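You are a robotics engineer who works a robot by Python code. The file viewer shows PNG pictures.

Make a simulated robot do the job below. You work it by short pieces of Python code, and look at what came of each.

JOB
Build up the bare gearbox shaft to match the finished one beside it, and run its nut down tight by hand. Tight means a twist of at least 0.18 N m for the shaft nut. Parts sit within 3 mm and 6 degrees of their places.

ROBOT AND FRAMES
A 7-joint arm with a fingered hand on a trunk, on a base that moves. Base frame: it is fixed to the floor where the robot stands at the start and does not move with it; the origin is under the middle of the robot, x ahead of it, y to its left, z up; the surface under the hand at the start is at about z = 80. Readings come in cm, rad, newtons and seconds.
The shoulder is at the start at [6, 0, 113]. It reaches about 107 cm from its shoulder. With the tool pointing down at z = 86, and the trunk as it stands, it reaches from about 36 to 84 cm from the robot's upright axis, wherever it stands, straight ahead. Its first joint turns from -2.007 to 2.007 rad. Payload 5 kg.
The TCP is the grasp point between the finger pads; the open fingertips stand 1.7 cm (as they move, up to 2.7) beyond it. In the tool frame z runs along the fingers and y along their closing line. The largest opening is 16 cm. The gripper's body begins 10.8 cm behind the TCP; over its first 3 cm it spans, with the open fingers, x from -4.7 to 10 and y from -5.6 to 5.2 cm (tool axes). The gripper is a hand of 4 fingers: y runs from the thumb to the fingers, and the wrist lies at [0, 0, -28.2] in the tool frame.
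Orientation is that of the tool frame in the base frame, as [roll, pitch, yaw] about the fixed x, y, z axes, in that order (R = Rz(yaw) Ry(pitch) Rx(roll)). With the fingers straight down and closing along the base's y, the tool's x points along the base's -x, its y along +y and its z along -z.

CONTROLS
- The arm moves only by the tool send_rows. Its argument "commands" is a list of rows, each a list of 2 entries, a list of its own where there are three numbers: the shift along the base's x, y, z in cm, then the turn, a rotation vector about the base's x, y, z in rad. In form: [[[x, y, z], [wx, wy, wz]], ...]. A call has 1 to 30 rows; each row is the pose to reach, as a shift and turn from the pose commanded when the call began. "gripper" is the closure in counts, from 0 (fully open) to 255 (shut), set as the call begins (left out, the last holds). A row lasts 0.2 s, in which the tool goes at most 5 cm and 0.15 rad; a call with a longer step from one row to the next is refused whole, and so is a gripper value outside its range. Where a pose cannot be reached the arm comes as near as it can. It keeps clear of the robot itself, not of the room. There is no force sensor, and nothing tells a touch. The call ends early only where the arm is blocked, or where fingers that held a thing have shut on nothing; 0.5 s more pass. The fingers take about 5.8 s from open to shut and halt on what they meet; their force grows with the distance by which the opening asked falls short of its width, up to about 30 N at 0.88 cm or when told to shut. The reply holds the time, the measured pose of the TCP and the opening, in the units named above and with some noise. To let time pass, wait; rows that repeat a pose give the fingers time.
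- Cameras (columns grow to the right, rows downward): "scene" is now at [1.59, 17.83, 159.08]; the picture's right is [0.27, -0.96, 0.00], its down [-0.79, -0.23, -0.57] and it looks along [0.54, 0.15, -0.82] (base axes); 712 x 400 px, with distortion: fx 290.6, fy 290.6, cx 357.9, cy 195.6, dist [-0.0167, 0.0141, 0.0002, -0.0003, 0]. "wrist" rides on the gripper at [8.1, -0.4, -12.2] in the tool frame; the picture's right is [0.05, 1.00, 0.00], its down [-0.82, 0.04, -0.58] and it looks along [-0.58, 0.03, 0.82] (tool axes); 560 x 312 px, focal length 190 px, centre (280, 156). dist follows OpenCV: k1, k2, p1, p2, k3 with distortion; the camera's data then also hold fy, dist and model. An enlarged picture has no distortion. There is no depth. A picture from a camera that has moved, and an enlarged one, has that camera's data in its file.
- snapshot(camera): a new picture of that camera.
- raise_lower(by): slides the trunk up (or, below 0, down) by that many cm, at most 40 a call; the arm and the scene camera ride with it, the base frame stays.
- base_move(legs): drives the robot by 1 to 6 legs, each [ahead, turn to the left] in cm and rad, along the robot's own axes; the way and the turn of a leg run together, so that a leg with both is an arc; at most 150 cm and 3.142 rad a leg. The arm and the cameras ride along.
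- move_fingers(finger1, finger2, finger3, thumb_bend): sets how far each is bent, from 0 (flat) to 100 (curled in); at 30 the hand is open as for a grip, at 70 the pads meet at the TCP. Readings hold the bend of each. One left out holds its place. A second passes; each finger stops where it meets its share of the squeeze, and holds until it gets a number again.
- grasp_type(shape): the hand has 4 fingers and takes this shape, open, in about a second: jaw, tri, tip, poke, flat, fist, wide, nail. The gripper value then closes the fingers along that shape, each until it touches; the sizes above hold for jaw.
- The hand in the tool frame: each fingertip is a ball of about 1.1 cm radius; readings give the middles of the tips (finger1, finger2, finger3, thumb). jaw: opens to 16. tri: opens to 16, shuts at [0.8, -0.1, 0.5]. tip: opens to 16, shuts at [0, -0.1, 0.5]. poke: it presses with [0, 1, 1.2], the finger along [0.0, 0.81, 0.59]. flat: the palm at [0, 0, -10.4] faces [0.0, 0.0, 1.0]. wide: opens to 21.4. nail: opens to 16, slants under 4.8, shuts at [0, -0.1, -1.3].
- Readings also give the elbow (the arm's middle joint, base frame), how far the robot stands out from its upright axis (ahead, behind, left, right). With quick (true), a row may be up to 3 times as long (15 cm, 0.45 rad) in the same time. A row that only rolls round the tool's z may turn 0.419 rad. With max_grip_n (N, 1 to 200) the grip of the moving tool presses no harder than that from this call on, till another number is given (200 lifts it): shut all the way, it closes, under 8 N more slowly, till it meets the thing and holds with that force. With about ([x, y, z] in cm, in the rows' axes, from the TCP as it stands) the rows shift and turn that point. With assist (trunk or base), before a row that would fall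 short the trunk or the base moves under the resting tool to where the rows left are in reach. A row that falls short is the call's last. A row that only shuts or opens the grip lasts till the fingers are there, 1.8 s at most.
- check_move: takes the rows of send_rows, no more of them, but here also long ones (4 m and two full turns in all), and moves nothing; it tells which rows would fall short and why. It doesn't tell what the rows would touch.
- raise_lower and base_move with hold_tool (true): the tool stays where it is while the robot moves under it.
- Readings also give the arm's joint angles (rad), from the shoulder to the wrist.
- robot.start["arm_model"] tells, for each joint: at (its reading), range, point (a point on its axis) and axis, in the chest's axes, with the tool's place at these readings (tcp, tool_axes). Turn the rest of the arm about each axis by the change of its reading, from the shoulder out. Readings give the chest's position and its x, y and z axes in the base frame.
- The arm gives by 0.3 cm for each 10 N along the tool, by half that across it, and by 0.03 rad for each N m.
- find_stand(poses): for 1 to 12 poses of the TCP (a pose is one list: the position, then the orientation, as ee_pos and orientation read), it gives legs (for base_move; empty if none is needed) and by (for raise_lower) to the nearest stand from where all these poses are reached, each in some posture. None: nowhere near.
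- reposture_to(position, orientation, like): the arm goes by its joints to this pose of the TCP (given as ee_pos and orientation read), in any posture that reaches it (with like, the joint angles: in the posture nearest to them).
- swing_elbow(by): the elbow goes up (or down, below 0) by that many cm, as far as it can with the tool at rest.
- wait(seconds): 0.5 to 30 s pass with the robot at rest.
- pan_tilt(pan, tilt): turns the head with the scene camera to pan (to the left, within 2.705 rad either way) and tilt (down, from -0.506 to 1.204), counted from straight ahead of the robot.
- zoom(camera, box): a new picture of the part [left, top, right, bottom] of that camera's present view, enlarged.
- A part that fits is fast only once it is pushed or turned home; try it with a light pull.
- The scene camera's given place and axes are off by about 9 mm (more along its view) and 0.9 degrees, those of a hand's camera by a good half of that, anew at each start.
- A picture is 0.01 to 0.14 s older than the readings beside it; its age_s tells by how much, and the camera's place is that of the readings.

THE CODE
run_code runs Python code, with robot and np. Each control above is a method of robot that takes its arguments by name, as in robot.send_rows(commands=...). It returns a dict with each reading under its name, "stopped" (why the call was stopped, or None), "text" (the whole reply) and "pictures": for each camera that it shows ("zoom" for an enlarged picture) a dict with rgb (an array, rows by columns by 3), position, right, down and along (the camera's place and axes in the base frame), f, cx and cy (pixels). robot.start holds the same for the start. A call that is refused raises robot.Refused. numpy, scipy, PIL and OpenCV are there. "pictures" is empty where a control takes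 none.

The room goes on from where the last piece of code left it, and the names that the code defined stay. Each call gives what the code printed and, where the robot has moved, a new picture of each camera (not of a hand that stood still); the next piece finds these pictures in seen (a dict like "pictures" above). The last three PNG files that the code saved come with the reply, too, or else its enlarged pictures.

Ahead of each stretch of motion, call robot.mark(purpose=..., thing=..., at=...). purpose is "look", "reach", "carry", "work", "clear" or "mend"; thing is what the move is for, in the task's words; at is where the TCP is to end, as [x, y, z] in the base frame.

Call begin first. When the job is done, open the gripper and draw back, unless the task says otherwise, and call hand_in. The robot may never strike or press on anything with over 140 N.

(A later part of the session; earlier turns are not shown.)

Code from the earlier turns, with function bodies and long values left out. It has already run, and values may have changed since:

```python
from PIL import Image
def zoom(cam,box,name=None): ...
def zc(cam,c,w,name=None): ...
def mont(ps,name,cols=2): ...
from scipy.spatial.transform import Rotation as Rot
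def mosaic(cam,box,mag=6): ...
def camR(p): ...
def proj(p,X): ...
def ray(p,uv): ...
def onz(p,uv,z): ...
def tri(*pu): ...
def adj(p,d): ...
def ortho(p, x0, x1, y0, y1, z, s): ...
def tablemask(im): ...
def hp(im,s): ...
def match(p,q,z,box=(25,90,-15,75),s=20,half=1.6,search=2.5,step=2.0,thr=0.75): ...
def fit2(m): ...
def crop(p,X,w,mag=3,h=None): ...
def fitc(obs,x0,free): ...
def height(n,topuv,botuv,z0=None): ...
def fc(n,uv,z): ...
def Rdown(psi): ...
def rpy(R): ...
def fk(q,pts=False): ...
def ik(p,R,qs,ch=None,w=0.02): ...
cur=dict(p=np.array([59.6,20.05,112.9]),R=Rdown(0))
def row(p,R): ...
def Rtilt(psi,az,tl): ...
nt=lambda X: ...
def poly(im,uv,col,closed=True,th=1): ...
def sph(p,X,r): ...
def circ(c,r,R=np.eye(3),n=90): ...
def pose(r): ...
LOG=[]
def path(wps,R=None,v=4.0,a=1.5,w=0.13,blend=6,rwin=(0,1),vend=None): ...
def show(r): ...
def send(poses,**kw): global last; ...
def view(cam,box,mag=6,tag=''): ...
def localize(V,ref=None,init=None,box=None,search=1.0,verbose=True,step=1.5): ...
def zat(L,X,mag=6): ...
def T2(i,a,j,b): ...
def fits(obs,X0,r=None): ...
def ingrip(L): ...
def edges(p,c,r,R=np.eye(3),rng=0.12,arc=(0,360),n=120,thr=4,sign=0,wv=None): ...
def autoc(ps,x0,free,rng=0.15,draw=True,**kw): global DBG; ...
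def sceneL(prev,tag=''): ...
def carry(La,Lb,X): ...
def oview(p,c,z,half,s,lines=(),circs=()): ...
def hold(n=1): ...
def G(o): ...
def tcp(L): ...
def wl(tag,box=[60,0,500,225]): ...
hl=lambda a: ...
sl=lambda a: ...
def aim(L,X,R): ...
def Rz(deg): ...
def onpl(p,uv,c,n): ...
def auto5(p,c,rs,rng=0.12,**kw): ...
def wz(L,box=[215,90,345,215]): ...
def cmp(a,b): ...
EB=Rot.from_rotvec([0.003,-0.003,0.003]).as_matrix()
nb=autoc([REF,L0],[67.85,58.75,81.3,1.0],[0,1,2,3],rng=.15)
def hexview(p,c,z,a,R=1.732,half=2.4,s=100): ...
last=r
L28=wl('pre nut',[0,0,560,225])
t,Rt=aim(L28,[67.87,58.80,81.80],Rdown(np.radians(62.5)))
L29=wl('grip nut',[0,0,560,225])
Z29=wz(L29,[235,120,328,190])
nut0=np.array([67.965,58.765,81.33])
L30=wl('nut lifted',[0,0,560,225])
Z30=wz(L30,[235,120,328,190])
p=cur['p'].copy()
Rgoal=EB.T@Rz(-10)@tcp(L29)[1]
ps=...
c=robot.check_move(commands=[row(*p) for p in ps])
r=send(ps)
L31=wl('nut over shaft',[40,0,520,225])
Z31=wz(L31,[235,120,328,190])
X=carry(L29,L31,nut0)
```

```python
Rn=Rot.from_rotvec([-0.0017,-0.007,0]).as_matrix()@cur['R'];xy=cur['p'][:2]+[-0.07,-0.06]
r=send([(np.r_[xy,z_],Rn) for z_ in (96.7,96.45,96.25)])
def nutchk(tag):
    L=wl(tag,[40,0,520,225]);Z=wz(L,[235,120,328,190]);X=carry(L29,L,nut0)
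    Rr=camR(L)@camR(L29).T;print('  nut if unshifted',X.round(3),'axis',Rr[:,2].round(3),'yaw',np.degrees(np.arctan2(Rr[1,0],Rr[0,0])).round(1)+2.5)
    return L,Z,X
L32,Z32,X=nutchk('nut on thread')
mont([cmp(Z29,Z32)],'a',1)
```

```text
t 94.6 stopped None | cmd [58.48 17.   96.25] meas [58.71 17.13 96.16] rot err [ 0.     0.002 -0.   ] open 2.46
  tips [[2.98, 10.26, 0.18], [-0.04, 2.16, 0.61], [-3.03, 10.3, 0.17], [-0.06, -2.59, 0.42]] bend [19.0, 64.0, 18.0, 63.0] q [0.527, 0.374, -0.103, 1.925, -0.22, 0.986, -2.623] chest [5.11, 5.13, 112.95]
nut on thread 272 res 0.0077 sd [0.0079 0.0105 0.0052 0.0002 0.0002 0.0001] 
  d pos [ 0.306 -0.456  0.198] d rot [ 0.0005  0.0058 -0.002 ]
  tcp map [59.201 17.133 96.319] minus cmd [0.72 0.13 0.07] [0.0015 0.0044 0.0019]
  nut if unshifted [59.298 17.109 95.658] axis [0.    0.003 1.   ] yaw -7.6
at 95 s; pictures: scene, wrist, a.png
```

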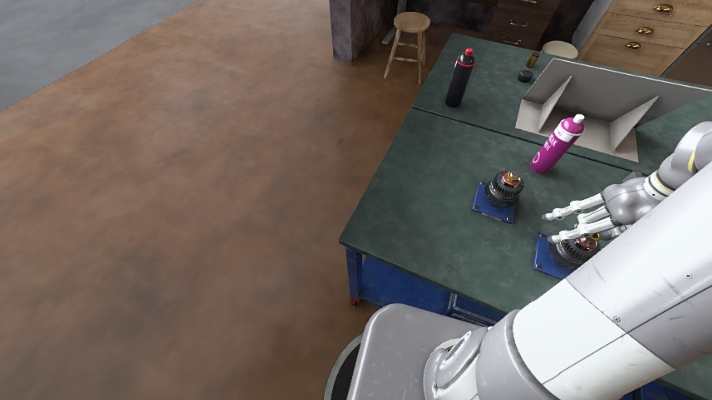

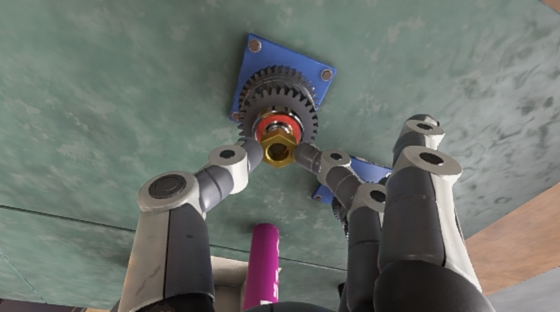

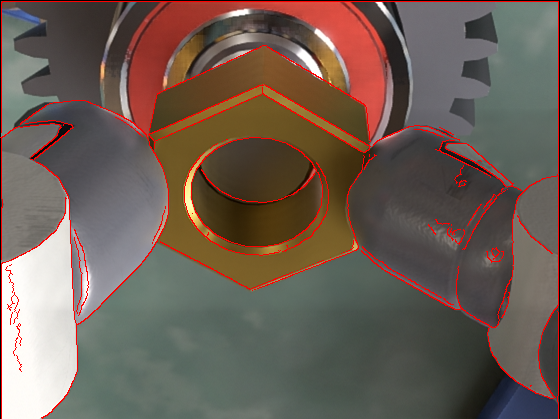

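```python
xy=cur['p'][:2]+[0.02,-0.01]
r=send([(np.r_[xy,z_],cur['R']) for z_ in (96.1,95.95)])
L33,Z33,X=nutchk('nut on thread 2')
mont([cmp(Z29,Z33)],'a',1)
```

```text
t 95.3 stopped None | cmd [58.5  16.99 95.95] meas [58.7  17.02 95.98] rot err [ 0.002  0.003 -0.   ] open 2.46
  tips [[2.98, 10.26, 0.18], [-0.04, 2.16, 0.61], [-3.03, 10.3, 0.17], [-0.06, -2.59, 0.42]] bend [19.0, 64.0, 18.0, 63.0] q [0.531, 0.379, -0.103, 1.925, -0.216, 0.979, -2.625] chest [5.11, 5.14, 112.95]
nut on thread 2 270 res 0.0083 sd [0.0074 0.0112 0.0054 0.0003 0.0002 0.0001] 
  d pos [ 0.321 -0.563  0.257] d rot [-0.0003  0.0066 -0.0021]
  tcp map [59.256 17.064 96.064] minus cmd [0.76 0.07 0.11] [0.0023 0.0046 0.0015]
  nut if unshifted [59.353 17.041 95.402] axis [0.001 0.002 1.   ] yaw -7.6
at 95 s; pictures: scene, wrist, a.png
```

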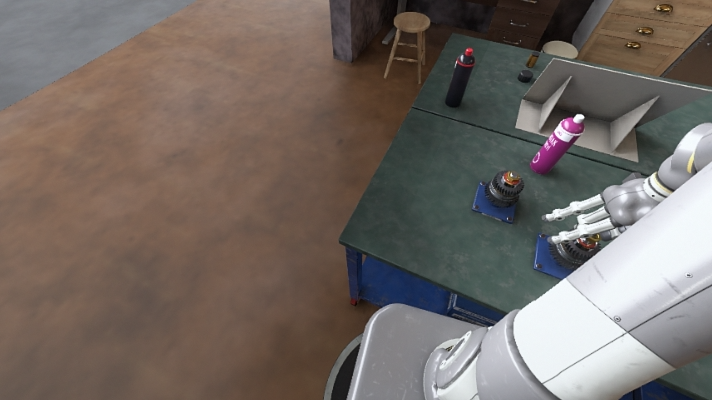

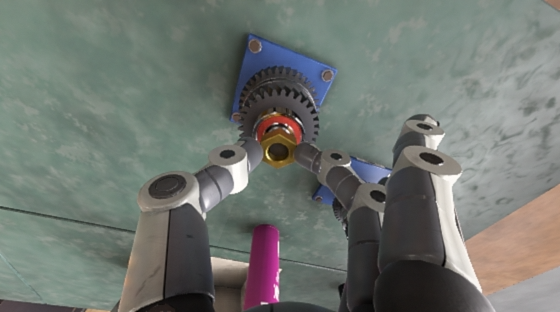

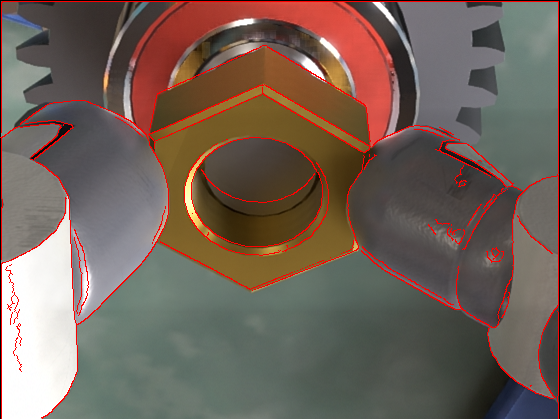

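```python
xy=cur['p'][:2]+[-0.01,0.02]
r=send([(np.r_[xy,z_],cur['R']) for z_ in (95.8,95.65)])
L34,Z34,X=nutchk('nut on thread 3')
mont([cmp(Z29,Z34)],'a',1)
```

```text
t 95.9 stopped None | cmd [58.49 17.01 95.65] meas [58.68 16.95 95.71] rot err [ 0.     0.002 -0.   ] open 2.46
  tips [[2.98, 10.26, 0.18], [-0.04, 2.16, 0.61], [-3.03, 10.3, 0.17], [-0.06, -2.59, 0.42]] bend [19.0, 64.0, 18.0, 63.0] q [0.529, 0.382, -0.101, 1.93, -0.213, 0.969, -2.62] chest [5.12, 5.14, 112.95]
nut on thread 3 246 res 0.0102 sd [0.0084 0.0131 0.0058 0.0003 0.0002 0.0001] 
  d pos [ 0.093 -0.579  0.153] d rot [-0.0008  0.0045 -0.0009]
  tcp map [59.2   17.105 95.758] minus cmd [0.71 0.09 0.11] [0.0018 0.0042 0.002 ]
  nut if unshifted [59.297 17.081 95.097] axis [0.    0.003 1.   ] yaw -7.6
at 96 s; pictures: scene, wrist, a.png
```

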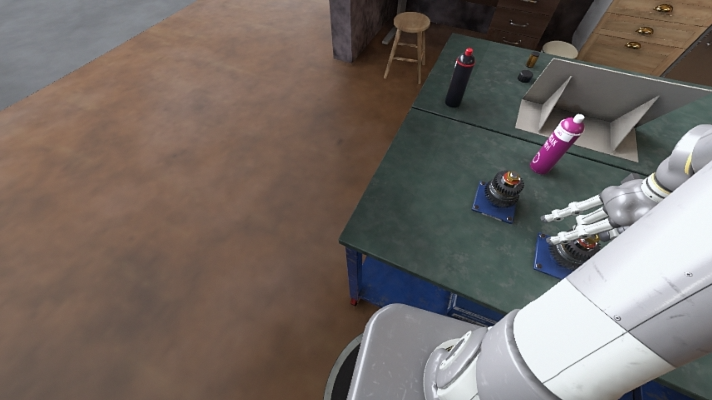

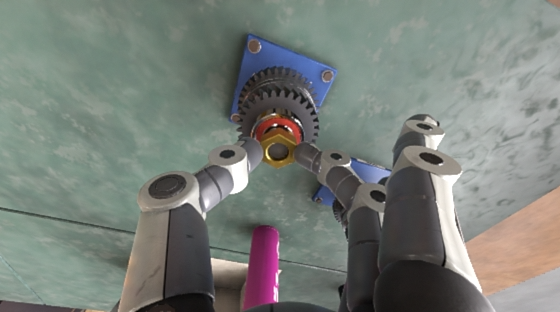

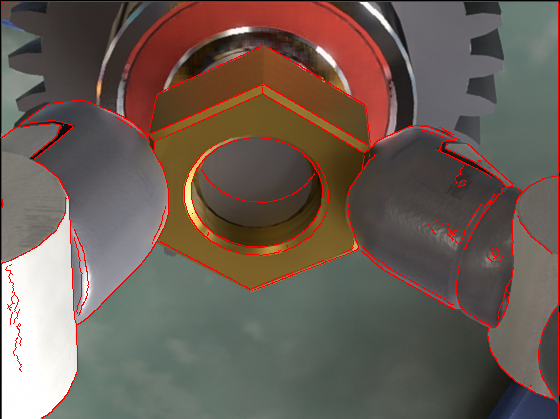

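```python
xy=cur['p'][:2]+[0.01,0.0]
r=send([(np.r_[xy,z_],cur['R']) for z_ in (95.42,95.2)])
L35,Z35,X=nutchk('nut on thread 4')
mont([cmp(Z29,Z35)],'a',1)
```

```text
t 96.7 stopped None | cmd [58.5  17.01 95.2 ] meas [58.75 17.09 95.28] rot err [ 0.001  0.001 -0.   ] open 2.46
  tips [[2.98, 10.26, 0.18], [-0.04, 2.16, 0.61], [-3.03, 10.3, 0.17], [-0.06, -2.59, 0.42]] bend [19.0, 64.0, 18.0, 63.0] q [0.531, 0.387, -0.101, 1.932, -0.209, 0.958, -2.616] chest [5.11, 5.15, 112.96]
nut on thread 4 264 res 0.0085 sd [0.0079 0.0124 0.0056 0.0003 0.0002 0.0001] 
  d pos [ 0.283 -0.518  0.18 ] d rot [ 0.0003  0.0032 -0.0001]
  tcp map [59.229 17.107 95.394] minus cmd [0.73 0.1  0.19] [0.002  0.0028 0.0018]
  nut if unshifted [59.327 17.084 94.733] axis [-0.001  0.003  1.   ] yaw -7.6
at 97 s; pictures: scene, wrist, a.png
```

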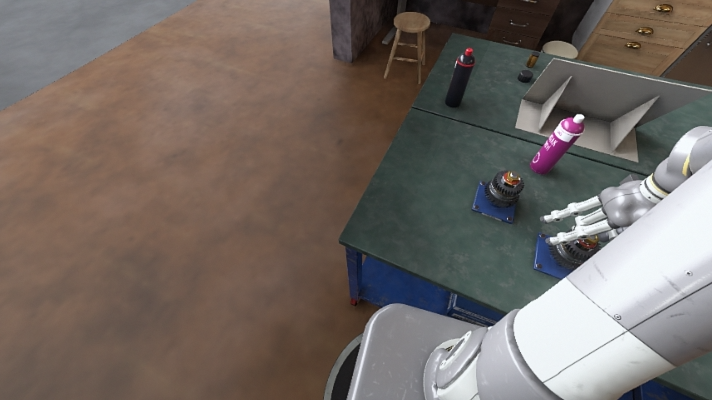

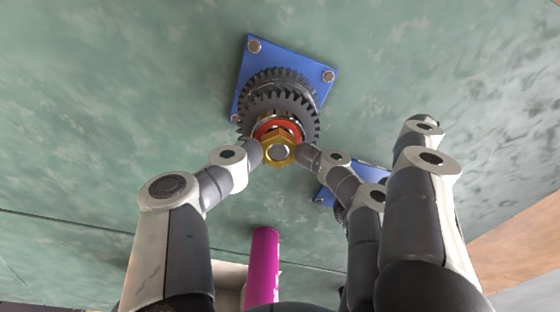

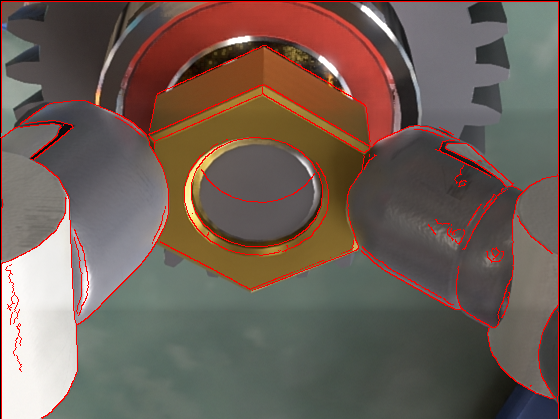

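```python
def turn(deg,dz=0,piv=(0,0),w=0.38,dxy=(0,0)):
    ang=np.radians(deg)
    for n in range(1,31):
        i=np.arange(n);sp=np.minimum(1,np.minimum(i+1,n-i)/2.);u=np.cumsum(sp)/sp.sum()
        if abs(ang)*np.diff(np.r_[0,u]).max()<=w: break
    pv=np.r_[piv,0.];ax=-cur['R'][:,2];out=[]
    for t in u:
        Rr=Rot.from_rotvec(ax*ang*t).as_matrix()
        out.append((cur['p']+pv-Rr@pv+np.r_[dxy,dz]*t,Rr@cur['R']))
    return out
print(cur['R'][:,2],tcp(L35)[1][:,2])
robot.mark(purpose='work',thing='shaft nut',at=[58.6,17.0,94.6])
piv=(X-tcp(L35)[0])[:2]
r=send(turn(-120,-0.07,piv,w=0.3))
L36,Z36,X=nutchk('turn 120')
mont([cmp(Z29,Z36)],'a',1)
```

```text
[ 0.0053 -0.0051 -1.    ] [ 0.0025 -0.0031 -1.    ]
t 98.6 stopped None | cmd [58.67 17.06 95.13] meas [58.77 16.99 95.16] rot err [-0.006 -0.002 -0.006] open 2.48
  tips [[2.98, 10.26, 0.18], [-0.04, 2.16, 0.61], [-3.03, 10.3, 0.17], [-0.01, -2.45, 0.42]] bend [19.0, 64.0, 18.0, 63.0] q [0.145, 0.443, -0.562, 1.932, 0.037, 0.983, -0.731] chest [5.09, 5.13, 112.98]
turn 120 215 res 0.0099 sd [0.0071 0.0079 0.0031 0.0002 0.0002 0.0001] 
  d pos [0.36  0.591 0.097] d rot [ 0.0034 -0.0021 -0.0001]
  tcp map [59.384 17.145 95.293] minus cmd [0.72 0.09 0.16] [-0.0055 -0.0045 -0.0046]
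  nut if unshifted [59.324 17.066 94.632] axis [-0.011  0.01   1.   ] yaw -127.9
at 99 s; pictures: scene, wrist, a.png
```

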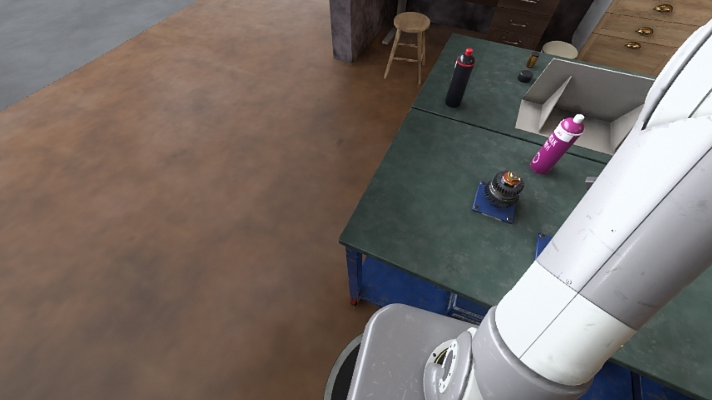

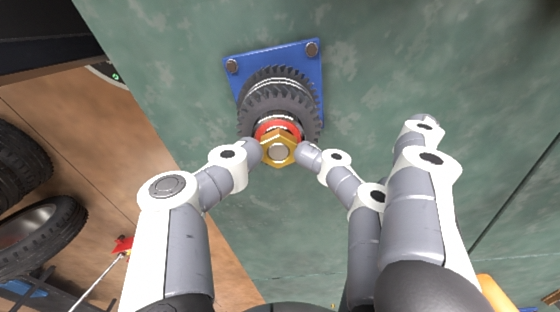

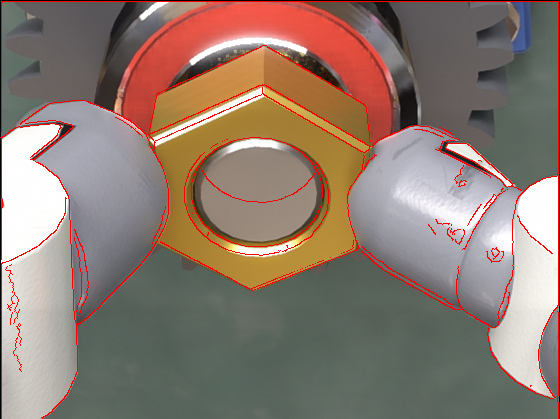

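```python
piv=(X-tcp(L36)[0])[:2]
r=send(turn(-180,-0.125,piv,w=0.38));print(r.get("joints allow a turn about the tool's z of"))
L37,Z37,X=nutchk('turn 300')
mont([cmp(Z29,Z37)],'a',1)
```

```text
t 101.0 stopped None | cmd [58.55 16.9  95.01] meas [58.58 16.97 95.12] rot err [-0.002  0.004 -0.004] open 2.48
  tips [[2.98, 10.26, 0.18], [-0.04, 2.16, 0.61], [-3.03, 10.3, 0.17], [0.03, -2.63, 0.36]] bend [19.0, 64.0, 18.0, 63.0] q [-0.351, 0.899, -1.344, 1.93, 0.571, 1.389, 1.761] chest [5.09, 5.14, 112.93]
[2.269, -6.109]
turn 300 222 res 0.0101 sd [0.0093 0.0115 0.0059 0.0004 0.0002 0.0001] 
  d pos [ 1.004 -0.619  0.101] d rot [-0.0037  0.0022 -0.0024]
  tcp map [59.279 17.04  95.237] minus cmd [0.73 0.14 0.23] [ 0.0015  0.0081 -0.0016]
  nut if unshifted [59.344 17.11  94.575] axis [0.004 0.005 1.   ] yaw 52.2
at 101 s; pictures: scene, wrist, a.png
```

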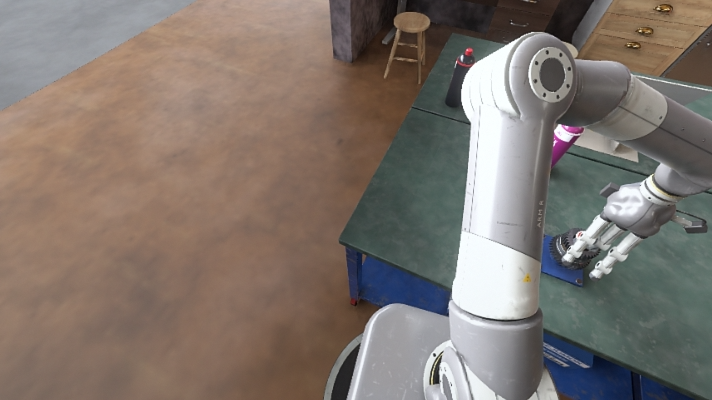

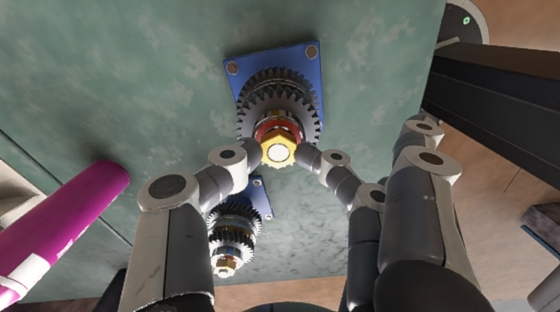

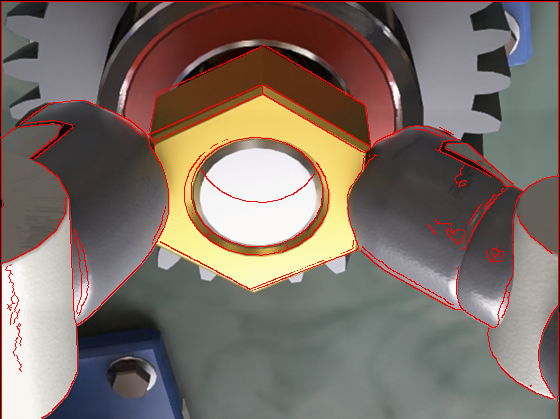

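```python
piv=(X-tcp(L37)[0])[:2]
r=send(turn(-60,-0.02,piv,w=0.38));print(r.get("joints allow a turn about the tool's z of"),r['elbow'])
L38,Z38,X=nutchk('turn 360')
r=send(hold(),gripper=G(4.7));assert r['opening']>4.3
L39=wl('open 1',[40,0,520,225]);Z39=wz(L39,[235,120,328,190])
CT=np.array([59.335,17.095])
mont([cmp(Z29,Z38),hexview(Z39,CT,94.47,-7.7)],'a',2)
ps=turn(360,-0.25,(0,0),w=0.41)
print(len(ps),robot.check_move(commands=[row(*p) for p in ps])['text']);print([np.round(row(*p)[1],2).tolist() for p in ps])
```

```text
t 102.2 stopped None | cmd [58.52 16.99 94.99] meas [58.65 17.08 95.15] rot err [ 0.003 -0.004  0.006] open 2.49
  tips [[2.98, 10.26, 0.18], [-0.04, 2.16, 0.61], [-3.03, 10.3, 0.17], [0.03, -2.63, 0.36]] bend [19.0, 64.0, 18.0, 63.0] q [-0.394, 1.145, -1.536, 1.939, 0.688, 1.656, 2.569] chest [5.09, 5.14, 112.93]
[1.222, -6.283] [27.02, 40.48, 128.66]
turn 360 262 res 0.0091 sd [0.0076 0.0116 0.0054 0.0003 0.0002 0.0001] 
  d pos [ 0.199 -0.687  0.201] d rot [-0.0014  0.0045  0.0012]
  tcp map [59.24  17.119 95.219] minus cmd [0.72 0.13 0.23] [ 0.0061 -0.004   0.0058]
  nut if unshifted [59.343 17.099 94.558] axis [-0.008 -0.001  1.   ] yaw -7.300000000000001
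t 103.7 stopped None | cmd [58.52 16.99 94.99] meas [58.75 16.98 95.07] rot err [ 0.006 -0.003  0.007] open 4.73
  tips [[2.97, 12.08, -1.08], [0.0, 3.44, 0.76], [-3.02, 12.22, -1.15], [-0.01, -3.67, 0.46]] bend [4.0, 58.0, 3.0, 58.0] q [-0.394, 1.145, -1.534, 1.939, 0.688, 1.656, 2.567] chest [5.11, 5.14, 112.92]
open 1 267 res 0.0097 sd [0.0081 0.0112 0.0056 0.0003 0.0002 0.0001] 
  d pos [ 0.312 -0.464  0.1  ] d rot [-0.      0.004  -0.0018]
  tcp map [59.23  17.159 95.115] minus cmd [0.71 0.17 0.13] [ 0.007  -0.0021  0.007 ]
17 would fall short: row 9, 10, 11, 12, 13 (row 9: joint 6, 7 at its end (1 is at the shoulder); short by 0.1 cm and 1.606 rad; another posture of the arm reaches the last pose; with assist the robot looks for a place from which the rows are in reach)
fingertips at the last pose, as now bent (base frame): [[47.2, 22.1, 95.8], [56.0, 19.1, 94.0], [50.8, 26.9, 95.9], [61.6, 14.8, 94.4]]
[[-0.0, 0.0, 0.2], [-0.0, 0.0, 0.59], [-0.01, 0.01, 0.98], [-0.01, 0.01, 1.37], [-0.01, 0.01, 1.77], [-0.01, 0.01, 2.16], [-0.01, 0.01, 2.55], [-0.02, 0.02, 2.95], [0.02, -0.02, -2.95], [0.01, -0.01, -2.55], [0.01, -0.01, -2.16], [0.01, -0.01, -1.77], [0.01, -0.01, -1.37], [0.01, -0.01, -0.98], [0.0, -0.0, -0.59], [0.0, -0.0, -0.2], [0.0, -0.0, -0.0]]
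at 104 s; pictures: scene, wrist, a.png
```

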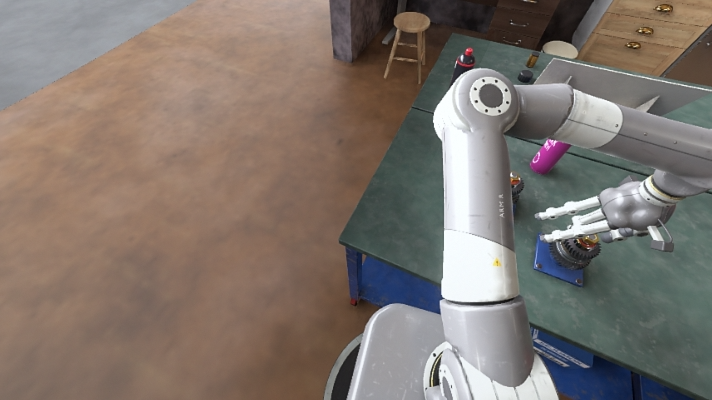

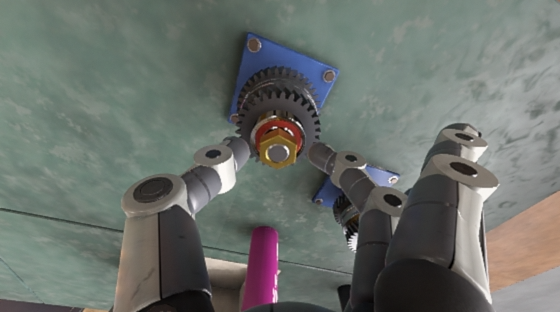

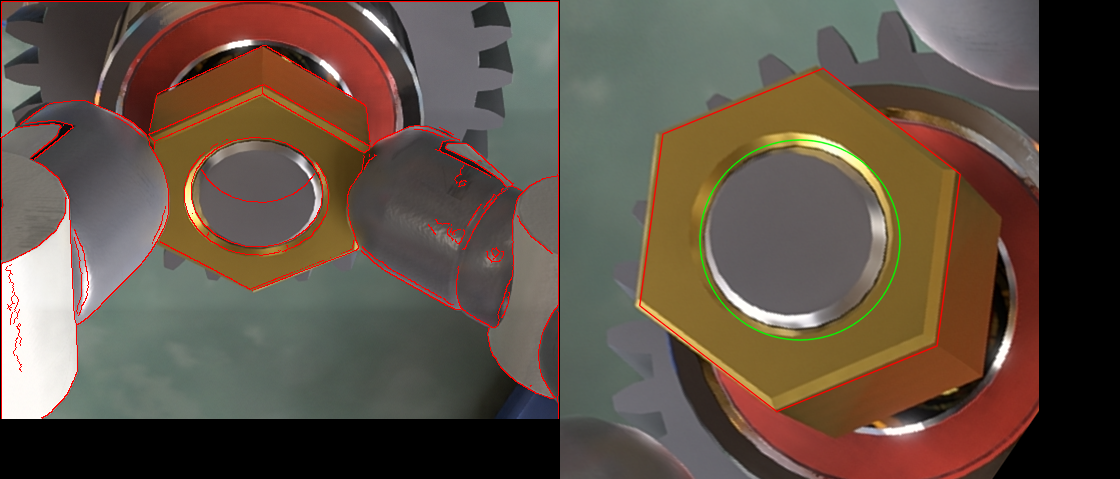

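```python
def roll(deg,dz=0,dxy=(0,0),w=0.40,check=True,**kw):
    global last
    ang=np.radians(deg)
    for n in range(1,31):
        i=np.arange(n);sp=np.minimum(1,np.minimum(i+1,n-i)/2.);u=np.cumsum(sp)/sp.sum()
        if abs(ang)*np.diff(np.r_[0,u]).max()<=w: break
    ax=-cur['R'][:,2];d=np.r_[dxy,dz]
    rows=[[(d*t).tolist(),(ax*ang*t).tolist()] for t in u]
    c=robot.check_move(commands=rows)['text'];assert c.startswith('every'),c
    r=robot.send_rows(commands=rows,**kw)
    cur['p']=cur['p']+d;cur['R']=Rot.from_rotvec(ax*ang).as_matrix()@cur['R']
    last=r;LOG.append(dict(cmd=(cur['p'].copy(),cur['R'].copy()),**{a:b for a,b in r.items() if a!='pictures'}));show(r)
    if r['stopped'] or 'short' in r['text']: print(r['text'])
    return r
r=roll(360,-0.24,np.array([58.605,16.985])-cur['p'][:2],w=0.41)
L40=wl('wound back 1',[40,0,520,225]);Z40=wz(L40,[235,120,328,190])
mont([Z40,hexview(Z40,CT,94.5,-7.7)],'a',2)
```

```text
t 107.6 stopped None | cmd [58.6  16.98 94.75] meas [58.81 17.01 94.77] rot err [ 0.006 -0.003  0.007] open 4.74
  tips [[3.03, 12.33, -1.42], [0.04, 3.55, 0.71], [-2.96, 12.42, -1.54], [-0.01, -3.67, 0.46]] bend [2.0, 58.0, 2.0, 58.0] q [0.532, 0.396, -0.099, 1.937, -0.195, 0.935, -2.623] chest [5.1, 5.14, 112.96]
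wound back 1 249 res 0.0072 sd [0.0079 0.0114 0.0056 0.0003 0.0002 0.0001] 
  d pos [ 0.231 -0.553  0.234] d rot [ 0.0001  0.0048 -0.0025]
  tcp map [59.307 17.13  94.836] minus cmd [0.7  0.14 0.09] [ 0.0068 -0.0019  0.0055]
at 108 s; pictures: scene, wrist, a.png
```

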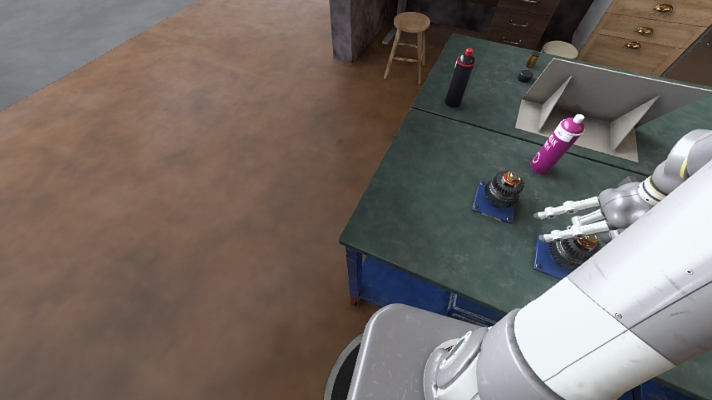

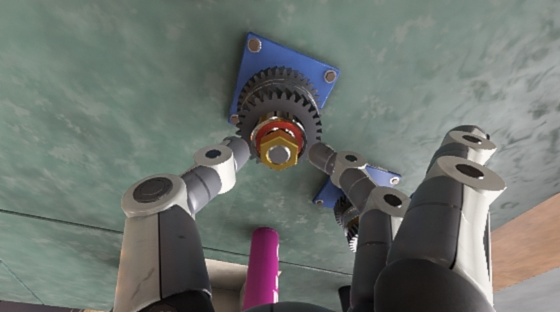

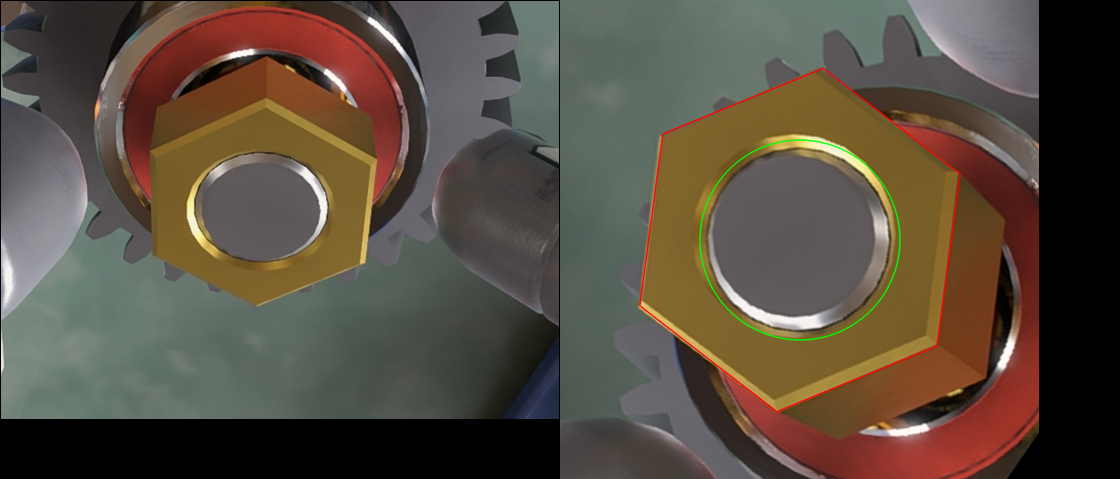

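```python
Rl=Rot.from_rotvec([-0.002,0.0,0]).as_matrix()@Rdown(np.radians(52.2))
r=send([(cur['p']+[0.01,-0.02,0.05],Rl)]*4,gripper=255,max_grip_n=15)
L41=wl('grip 2',[40,0,520,225]);Z41=wz(L41,[235,120,328,190]);assert r['opening']<3.1
r=roll(-360,-0.15)
L42=wl('turn 720',[40,0,520,225]);Z42=wz(L42,[235,120,328,190])
mont([cmp(Z41,Z42),hexview(Z42,CT,94.35,-7.7)],'a',2)
```

```text
t 108.9 stopped None | cmd [58.61 16.96 94.8 ] meas [58.84 17.   94.78] rot err [0.006 0.002 0.008] open 2.62
  tips [[3.05, 11.67, -0.87], [0.04, 2.32, 0.6], [-3.04, 12.11, -1.03], [-0.03, -2.54, 0.39]] bend [7.0, 64.0, 5.0, 63.0] q [0.539, 0.4, -0.098, 1.93, -0.194, 0.949, -2.634] chest [5.12, 5.14, 112.95]
grip 2 251 res 0.0089 sd [0.0081 0.0118 0.0055 0.0003 0.0002 0.0001] 
  d pos [ 0.302 -0.566  0.233] d rot [ 0.      0.0037 -0.0004]
  tcp map [59.338 17.11  94.847] minus cmd [0.72 0.14 0.05] [0.0084 0.0013 0.0073]
t 112.7 stopped None | cmd [58.61 16.96 94.65] meas [58.73 16.93 94.52] rot err [0.004 0.002 0.002] open 2.57
  tips [[3.03, 10.15, 0.2], [0.04, 2.15, 0.65], [-2.99, 9.59, 0.41], [-0.03, -2.54, 0.39]] bend [21.0, 64.0, 27.0, 63.0] q [-0.382, 1.148, -1.522, 1.93, 0.686, 1.662, 2.573] chest [5.12, 5.15, 112.96]
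turn 720 235 res 0.0102 sd [0.0091 0.0119 0.0062 0.0003 0.0002 0.0001] 
  d pos [ 0.316 -0.656  0.186] d rot [-0.0011  0.0045  0.0013]
  tcp map [59.315 17.117 94.7  ] minus cmd [0.7  0.15 0.05] [0.0059 0.0037 0.0028]
at 113 s; pictures: scene, wrist, a.png
```

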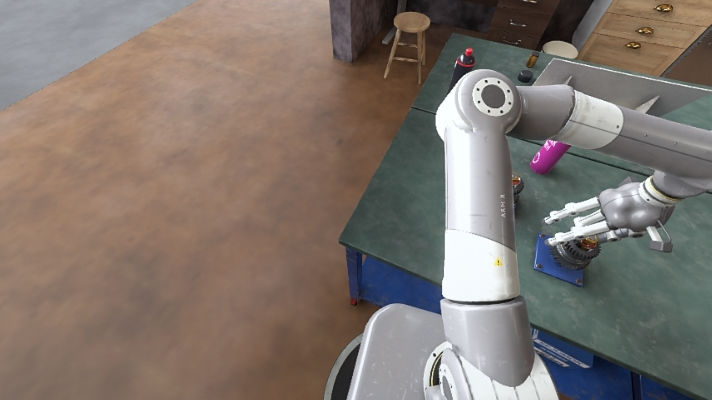

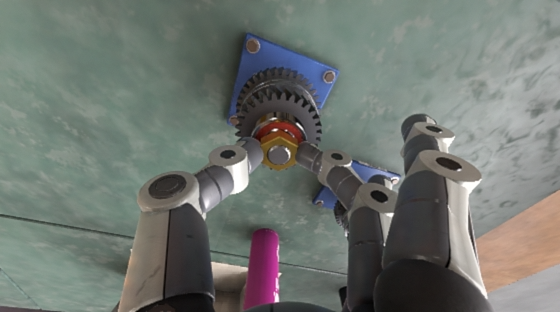

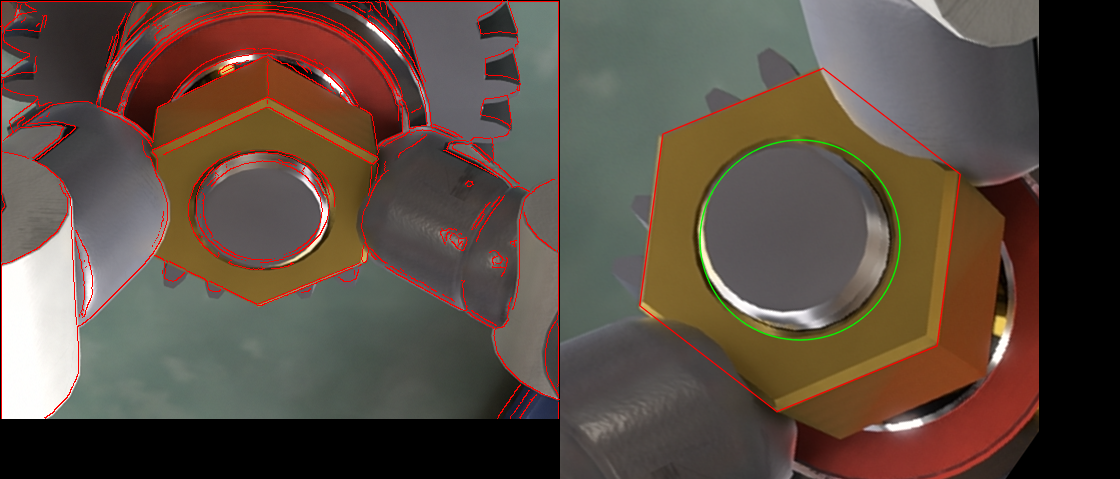

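```python
r=send(hold(),gripper=G(4.4));assert r['opening']>4.1
r=roll(360,0.15,w=0.41)
r=send(hold(),gripper=255,max_grip_n=15);assert r['opening']<3.1
L43=wl('grip 3',[40,0,520,225]);Z43=wz(L43,[235,120,328,190])
r=roll(-360,-0.15)
L44=wl('turn 1080',[40,0,520,225]);Z44=wz(L44,[235,105,328,190])
Z44b=wz(L44,[235,120,328,190])
mont([cmp(Z43,Z44b),hexview(Z44,CT,94.2,-7.7),Z44],'a',3)
```

```text
t 114.2 stopped None | cmd [58.61 16.96 94.65] meas [58.68 16.88 94.52] rot err [0.004 0.003 0.007] open 4.67
  tips [[2.98, 12.32, -1.41], [-0.04, 3.39, 0.61], [-3.01, 12.17, -1.19], [-0.05, -3.68, 0.42]] bend [2.0, 58.0, 3.0, 59.0] q [-0.382, 1.148, -1.522, 1.932, 0.686, 1.658, 2.569] chest [5.11, 5.14, 112.95]
t 118.1 stopped None | cmd [58.61 16.96 94.8 ] meas [58.65 16.93 94.9 ] rot err [0.005 0.005 0.006] open 4.67
  tips [[2.98, 12.32, -1.41], [-0.04, 3.39, 0.61], [-2.99, 12.3, -1.23], [-0.05, -3.68, 0.42]] bend [2.0, 58.0, 2.0, 58.0] q [0.55, 0.398, -0.086, 1.927, -0.204, 0.958, -2.63] chest [5.17, 5.04, 113.01]
t 119.8 stopped None | cmd [58.61 16.96 94.8 ] meas [58.68 16.95 94.88] rot err [0.006 0.007 0.003] open 2.56
  tips [[3.03, 10.83, -0.3], [0.03, 2.16, 0.59], [-2.96, 10.88, -0.29], [-0.02, -2.51, 0.42]] bend [15.0, 64.0, 15.0, 63.0] q [0.55, 0.4, -0.086, 1.927, -0.202, 0.958, -2.625] chest [5.18, 5.07, 113.01]
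grip 3 237 res 0.009 sd [0.0084 0.0121 0.0058 0.0003 0.0002 0.0001] 
  d pos [ 0.258 -0.566  0.238] d rot [-0.      0.0046 -0.0004]
  tcp map [59.276 17.065 94.938] minus cmd [0.66 0.1  0.14] [0.0072 0.0063 0.0013]
t 123.6 stopped None | cmd [58.61 16.96 94.65] meas [58.69 16.98 94.81] rot err [ 0.003 -0.003 -0.   ] open 2.56
  tips [[3.02, 9.48, 0.54], [0.03, 2.16, 0.59], [-3.01, 9.52, 0.45], [-0.02, -2.51, 0.42]] bend [27.0, 64.0, 26.0, 63.0] q [-0.386, 1.136, -1.518, 1.937, 0.688, 1.644, 2.583] chest [5.19, 5.07, 112.96]
turn 1080 248 res 0.0096 sd [0.0092 0.012  0.0059 0.0003 0.0002 0.0001] 
  d pos [ 0.247 -0.474  0.181] d rot [-0.0001  0.0042 -0.0006]
  tcp map [59.277 17.072 94.782] minus cmd [0.66 0.11 0.14] [ 0.0066 -0.0027 -0.0003]
at 124 s; pictures: scene, wrist, a.png
```

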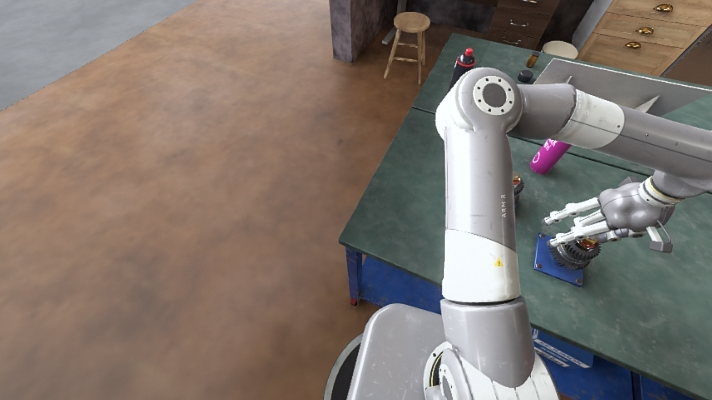

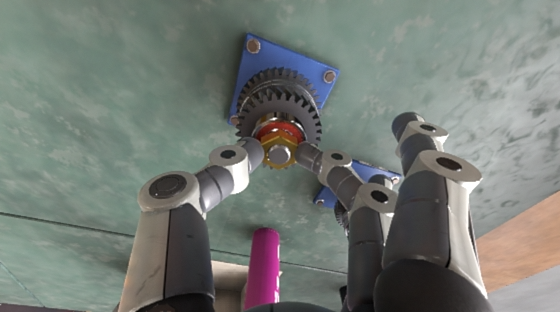

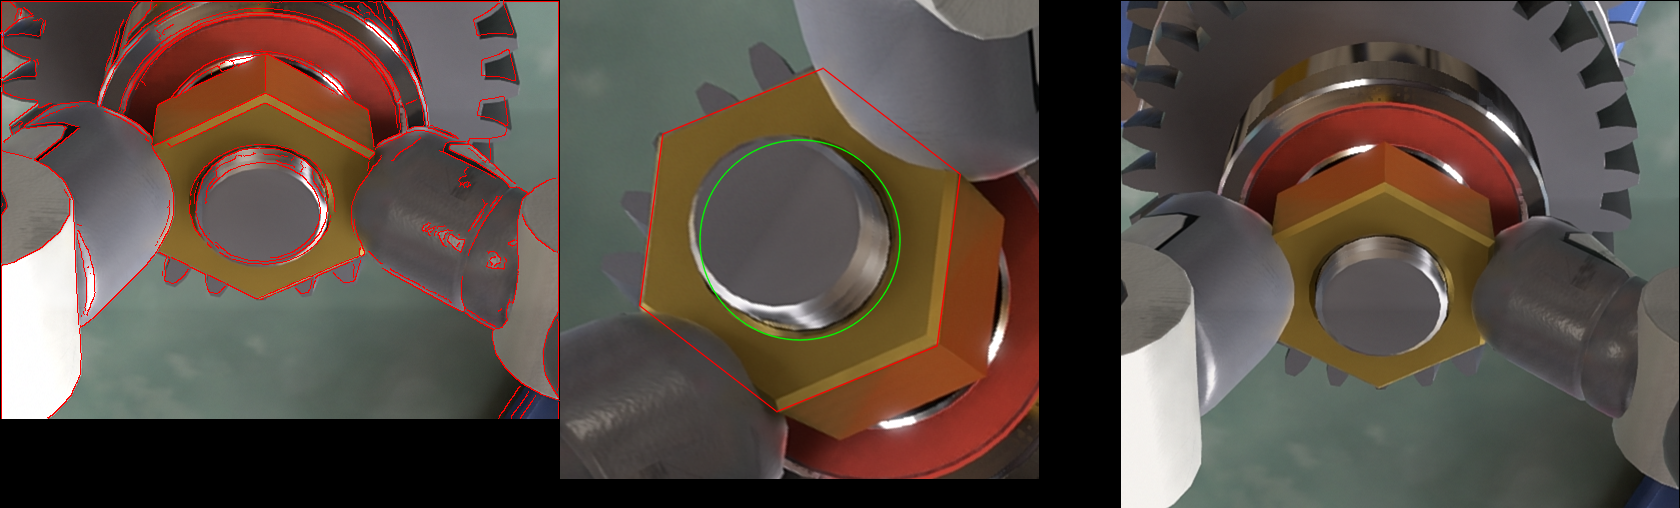

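```python
r=send(hold(),gripper=G(4.4));assert r['opening']>4.1
r=roll(360,0.04,(0.03,0.01),w=0.41)
L45=wl('wound back 3',[40,0,520,225]);Z45=wz(L45,[235,105,328,190])
c45=crop(Z45,[*CT,93.3],400,2.6,380);Image.fromarray(c45['rgb']).save('a.png')
```

```text
t 125.1 stopped None | cmd [58.61 16.96 94.65] meas [58.71 17.02 94.77] rot err [ 0.004 -0.001  0.01 ] open 4.57
  tips [[3.03, 12.27, -1.24], [0.02, 3.28, 0.6], [-3.02, 12.07, -1.21], [-0.04, -3.52, 0.48]] bend [2.0, 59.0, 3.0, 59.0] q [-0.384, 1.134, -1.515, 1.934, 0.688, 1.642, 2.576] chest [5.16, 5.08, 112.96]
t 128.9 stopped None | cmd [58.64 16.98 94.69] meas [58.73 16.95 94.85] rot err [0.005 0.004 0.008] open 4.6
  tips [[3.0, 12.48, -1.5], [0.02, 3.28, 0.6], [-2.95, 12.49, -1.5], [-0.04, -3.52, 0.48]] bend [1.0, 59.0, 1.0, 59.0] q [0.565, 0.4, -0.066, 1.929, -0.215, 0.953, -2.623] chest [5.15, 5.1, 113.0]
wound back 3 260 res 0.0084 sd [0.0084 0.0114 0.0057 0.0003 0.0002 0.0001] 
  d pos [ 0.241 -0.497  0.155] d rot [ 0.0012  0.0056 -0.0016]
  tcp map [59.314 17.047 94.828] minus cmd [0.67 0.07 0.14] [0.0059 0.0036 0.0092]
at 129 s; pictures: scene, wrist, a.png
```

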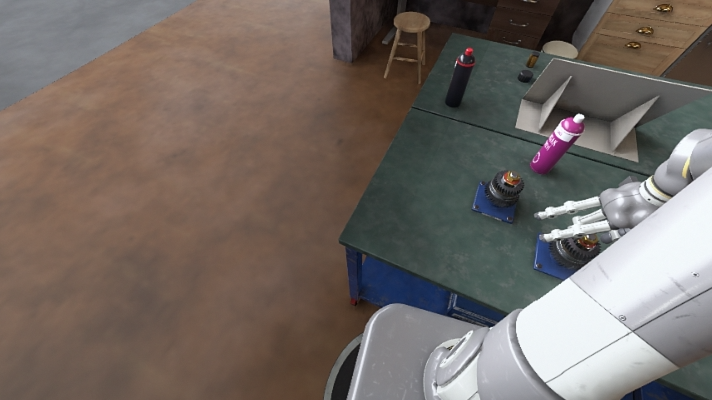

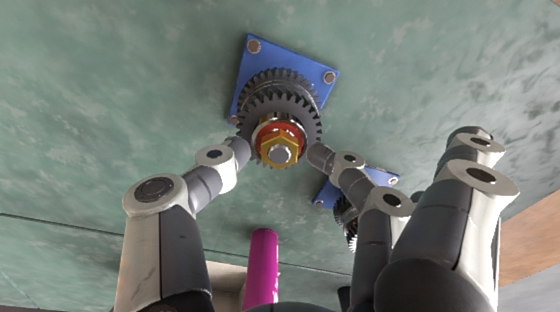

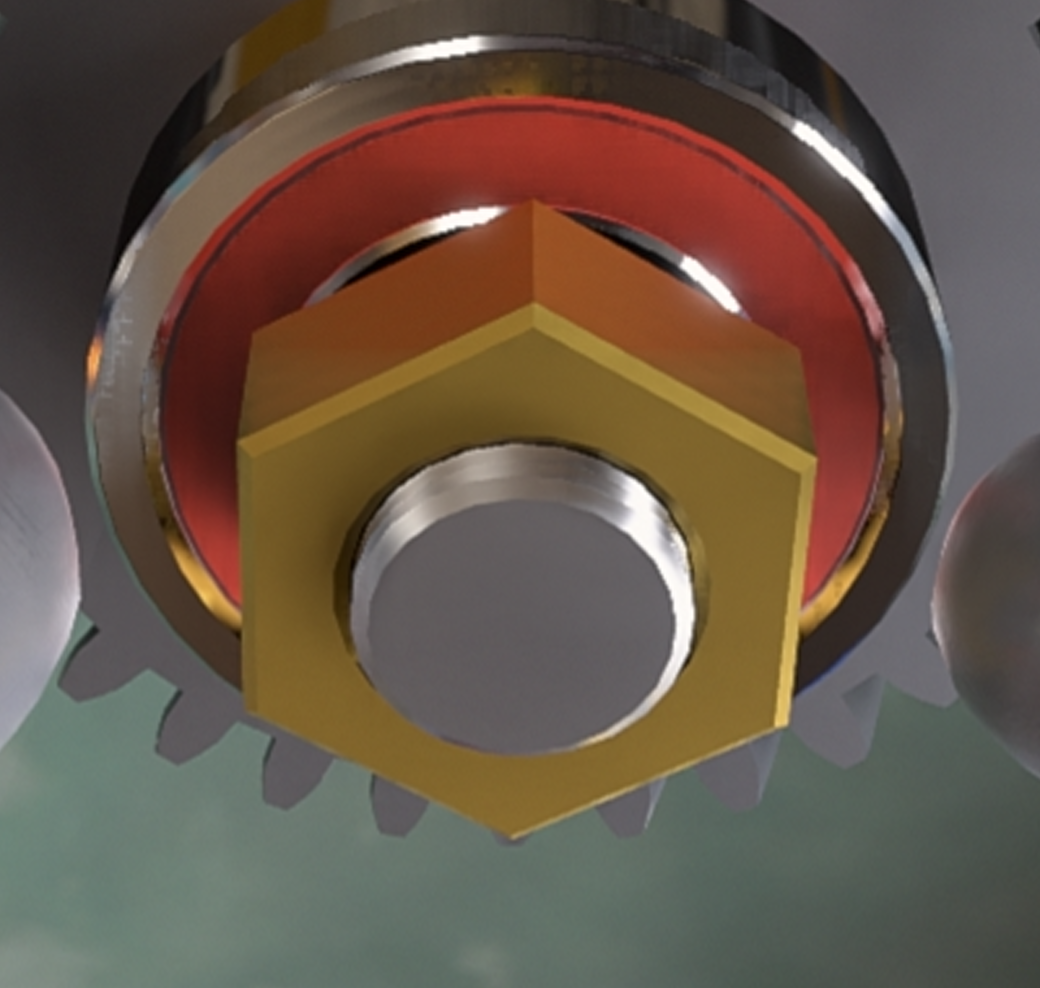

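```python
tp_=fitc([(c45,[(534,302),(238,440),(817,458),(790,725),(513,839),(245,710)])],[*CT,94.2,1.732],[0,1,2]);print(tp_)
st=autoc([Z45],[*CT,94.62,.81],[0,1,3],rng=.06)
c_=tp_[0][:2]
print('nut bottom',fitc([(c45,[(535,201),(252,332),(800,349)])],[*c_,93,1.732],[2]))
print('bearing edge',fitc([(c45,[(500,33),(86,380),(957,400),(240,115),(800,118),(120,262),(925,270)])],[*c_,92.8,2.5],[2,3]))
print('bearing top face',fitc([(c45,[(500,52),(99,380),(945,400),(250,128),(795,132),(175,635),(850,648)])],[*c_,92.8,2.43],[2,3]))
```

```text
(array([59.3209, 17.0951, 94.2256,  1.732 ]), 0.008)
[59.344 17.095 94.62   0.818] n 120 med 0.009
nut bottom (array([59.3209, 17.0951, 93.1072,  1.732 ]), 0.014)
bearing edge (array([59.3209, 17.0951, 92.6793,  2.5033]), 0.023)
bearing top face (array([59.3209, 17.0951, 92.7832,  2.4453]), 0.024)
at 129 s; pictures: none, as the robot has not moved
```

```python
r=send(hold(),gripper=255,max_grip_n=15);assert r['opening']<3.1
L46=wl('grip 4',[40,0,520,225]);Z46=wz(L46,[235,120,328,190])
r=roll(-360,-0.15)
L47=wl('turn 1440',[40,0,520,225]);Z47=wz(L47,[235,120,328,190])
mont([cmp(Z46,Z47),hexview(Z47,CT,94.06,-7.7)],'a',2)
```

```text
t 130.6 stopped None | cmd [58.64 16.98 94.69] meas [58.7  16.96 94.79] rot err [0.004 0.004 0.003] open 2.59
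  tips [[3.01, 10.95, -0.41], [0.03, 2.28, 0.57], [-3.02, 11.03, -0.31], [-0.01, -2.54, 0.46]] bend [14.0, 64.0, 14.0, 63.0] q [0.564, 0.4, -0.07, 1.929, -0.211, 0.953, -2.616] chest [5.14, 5.1, 113.0]
grip 4 236 res 0.0104 sd [0.0087 0.0144 0.0062 0.0003 0.0002 0.0001] 
  d pos [ 0.323 -0.445  0.143] d rot [ 0.0019  0.0044 -0.0011]
  tcp map [59.283 17.04  94.759] minus cmd [0.64 0.07 0.07] [0.0066 0.0042 0.0017]
t 134.4 stopped None | cmd [58.64 16.98 94.54] meas [58.79 16.98 94.53] rot err [0.001 0.002 0.006] open 2.57
  tips [[3.0, 9.41, 0.54], [0.01, 2.22, 0.6], [-2.98, 9.53, 0.41], [-0.01, -2.54, 0.46]] bend [27.0, 64.0, 27.0, 63.0] q [-0.382, 1.145, -1.518, 1.93, 0.684, 1.653, 2.576] chest [5.23, 5.15, 112.99]
turn 1440 247 res 0.0086 sd [0.0078 0.0115 0.0058 0.0003 0.0002 0.0001] 
  d pos [ 0.273 -0.615  0.17 ] d rot [-0.0014  0.0034 -0.0007]
  tcp map [59.265 17.052 94.69 ] minus cmd [0.62 0.08 0.16] [0.0011 0.0035 0.0056]
at 134 s; pictures: scene, wrist, a.png
```

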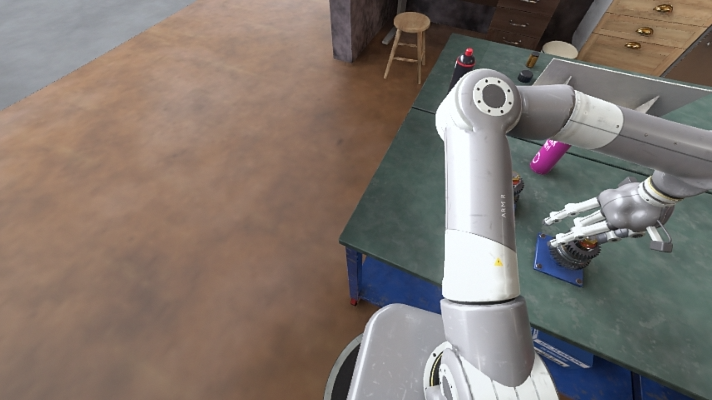

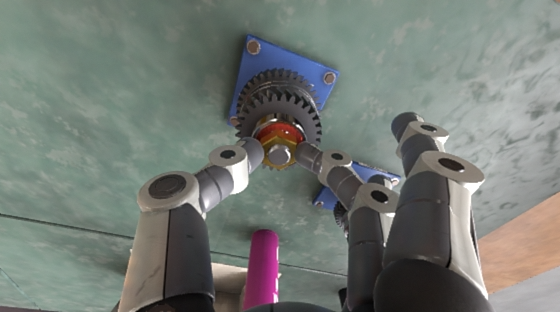

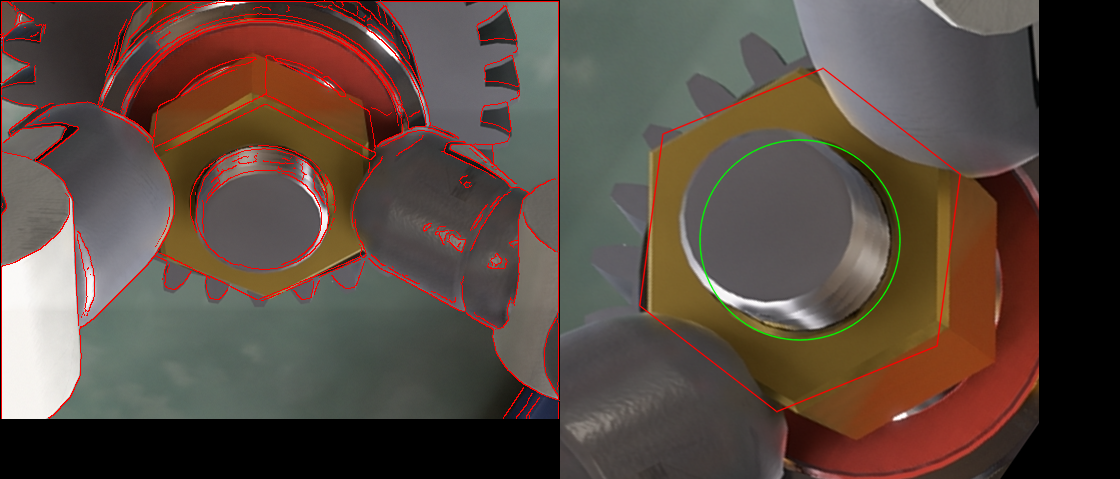

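```python
L48=wl('turn 1440 b',[40,0,520,225]);Z48=zat(L48,[*CT,93.6],6)
c48=crop(Z48,[*CT,93.6],400,2.6,300);Image.fromarray(c48['rgb']).save('a.png')
```

```text
turn 1440 b 242 res 0.0109 sd [0.008  0.0114 0.006  0.0003 0.0002 0.0001] 
  d pos [ 0.272 -0.607  0.167] d rot [-0.0015  0.0033 -0.0009]
  tcp map [59.265 17.058 94.687] minus cmd [0.62 0.08 0.15] [0.001  0.0034 0.0054]
at 134 s; pictures: a.png
```

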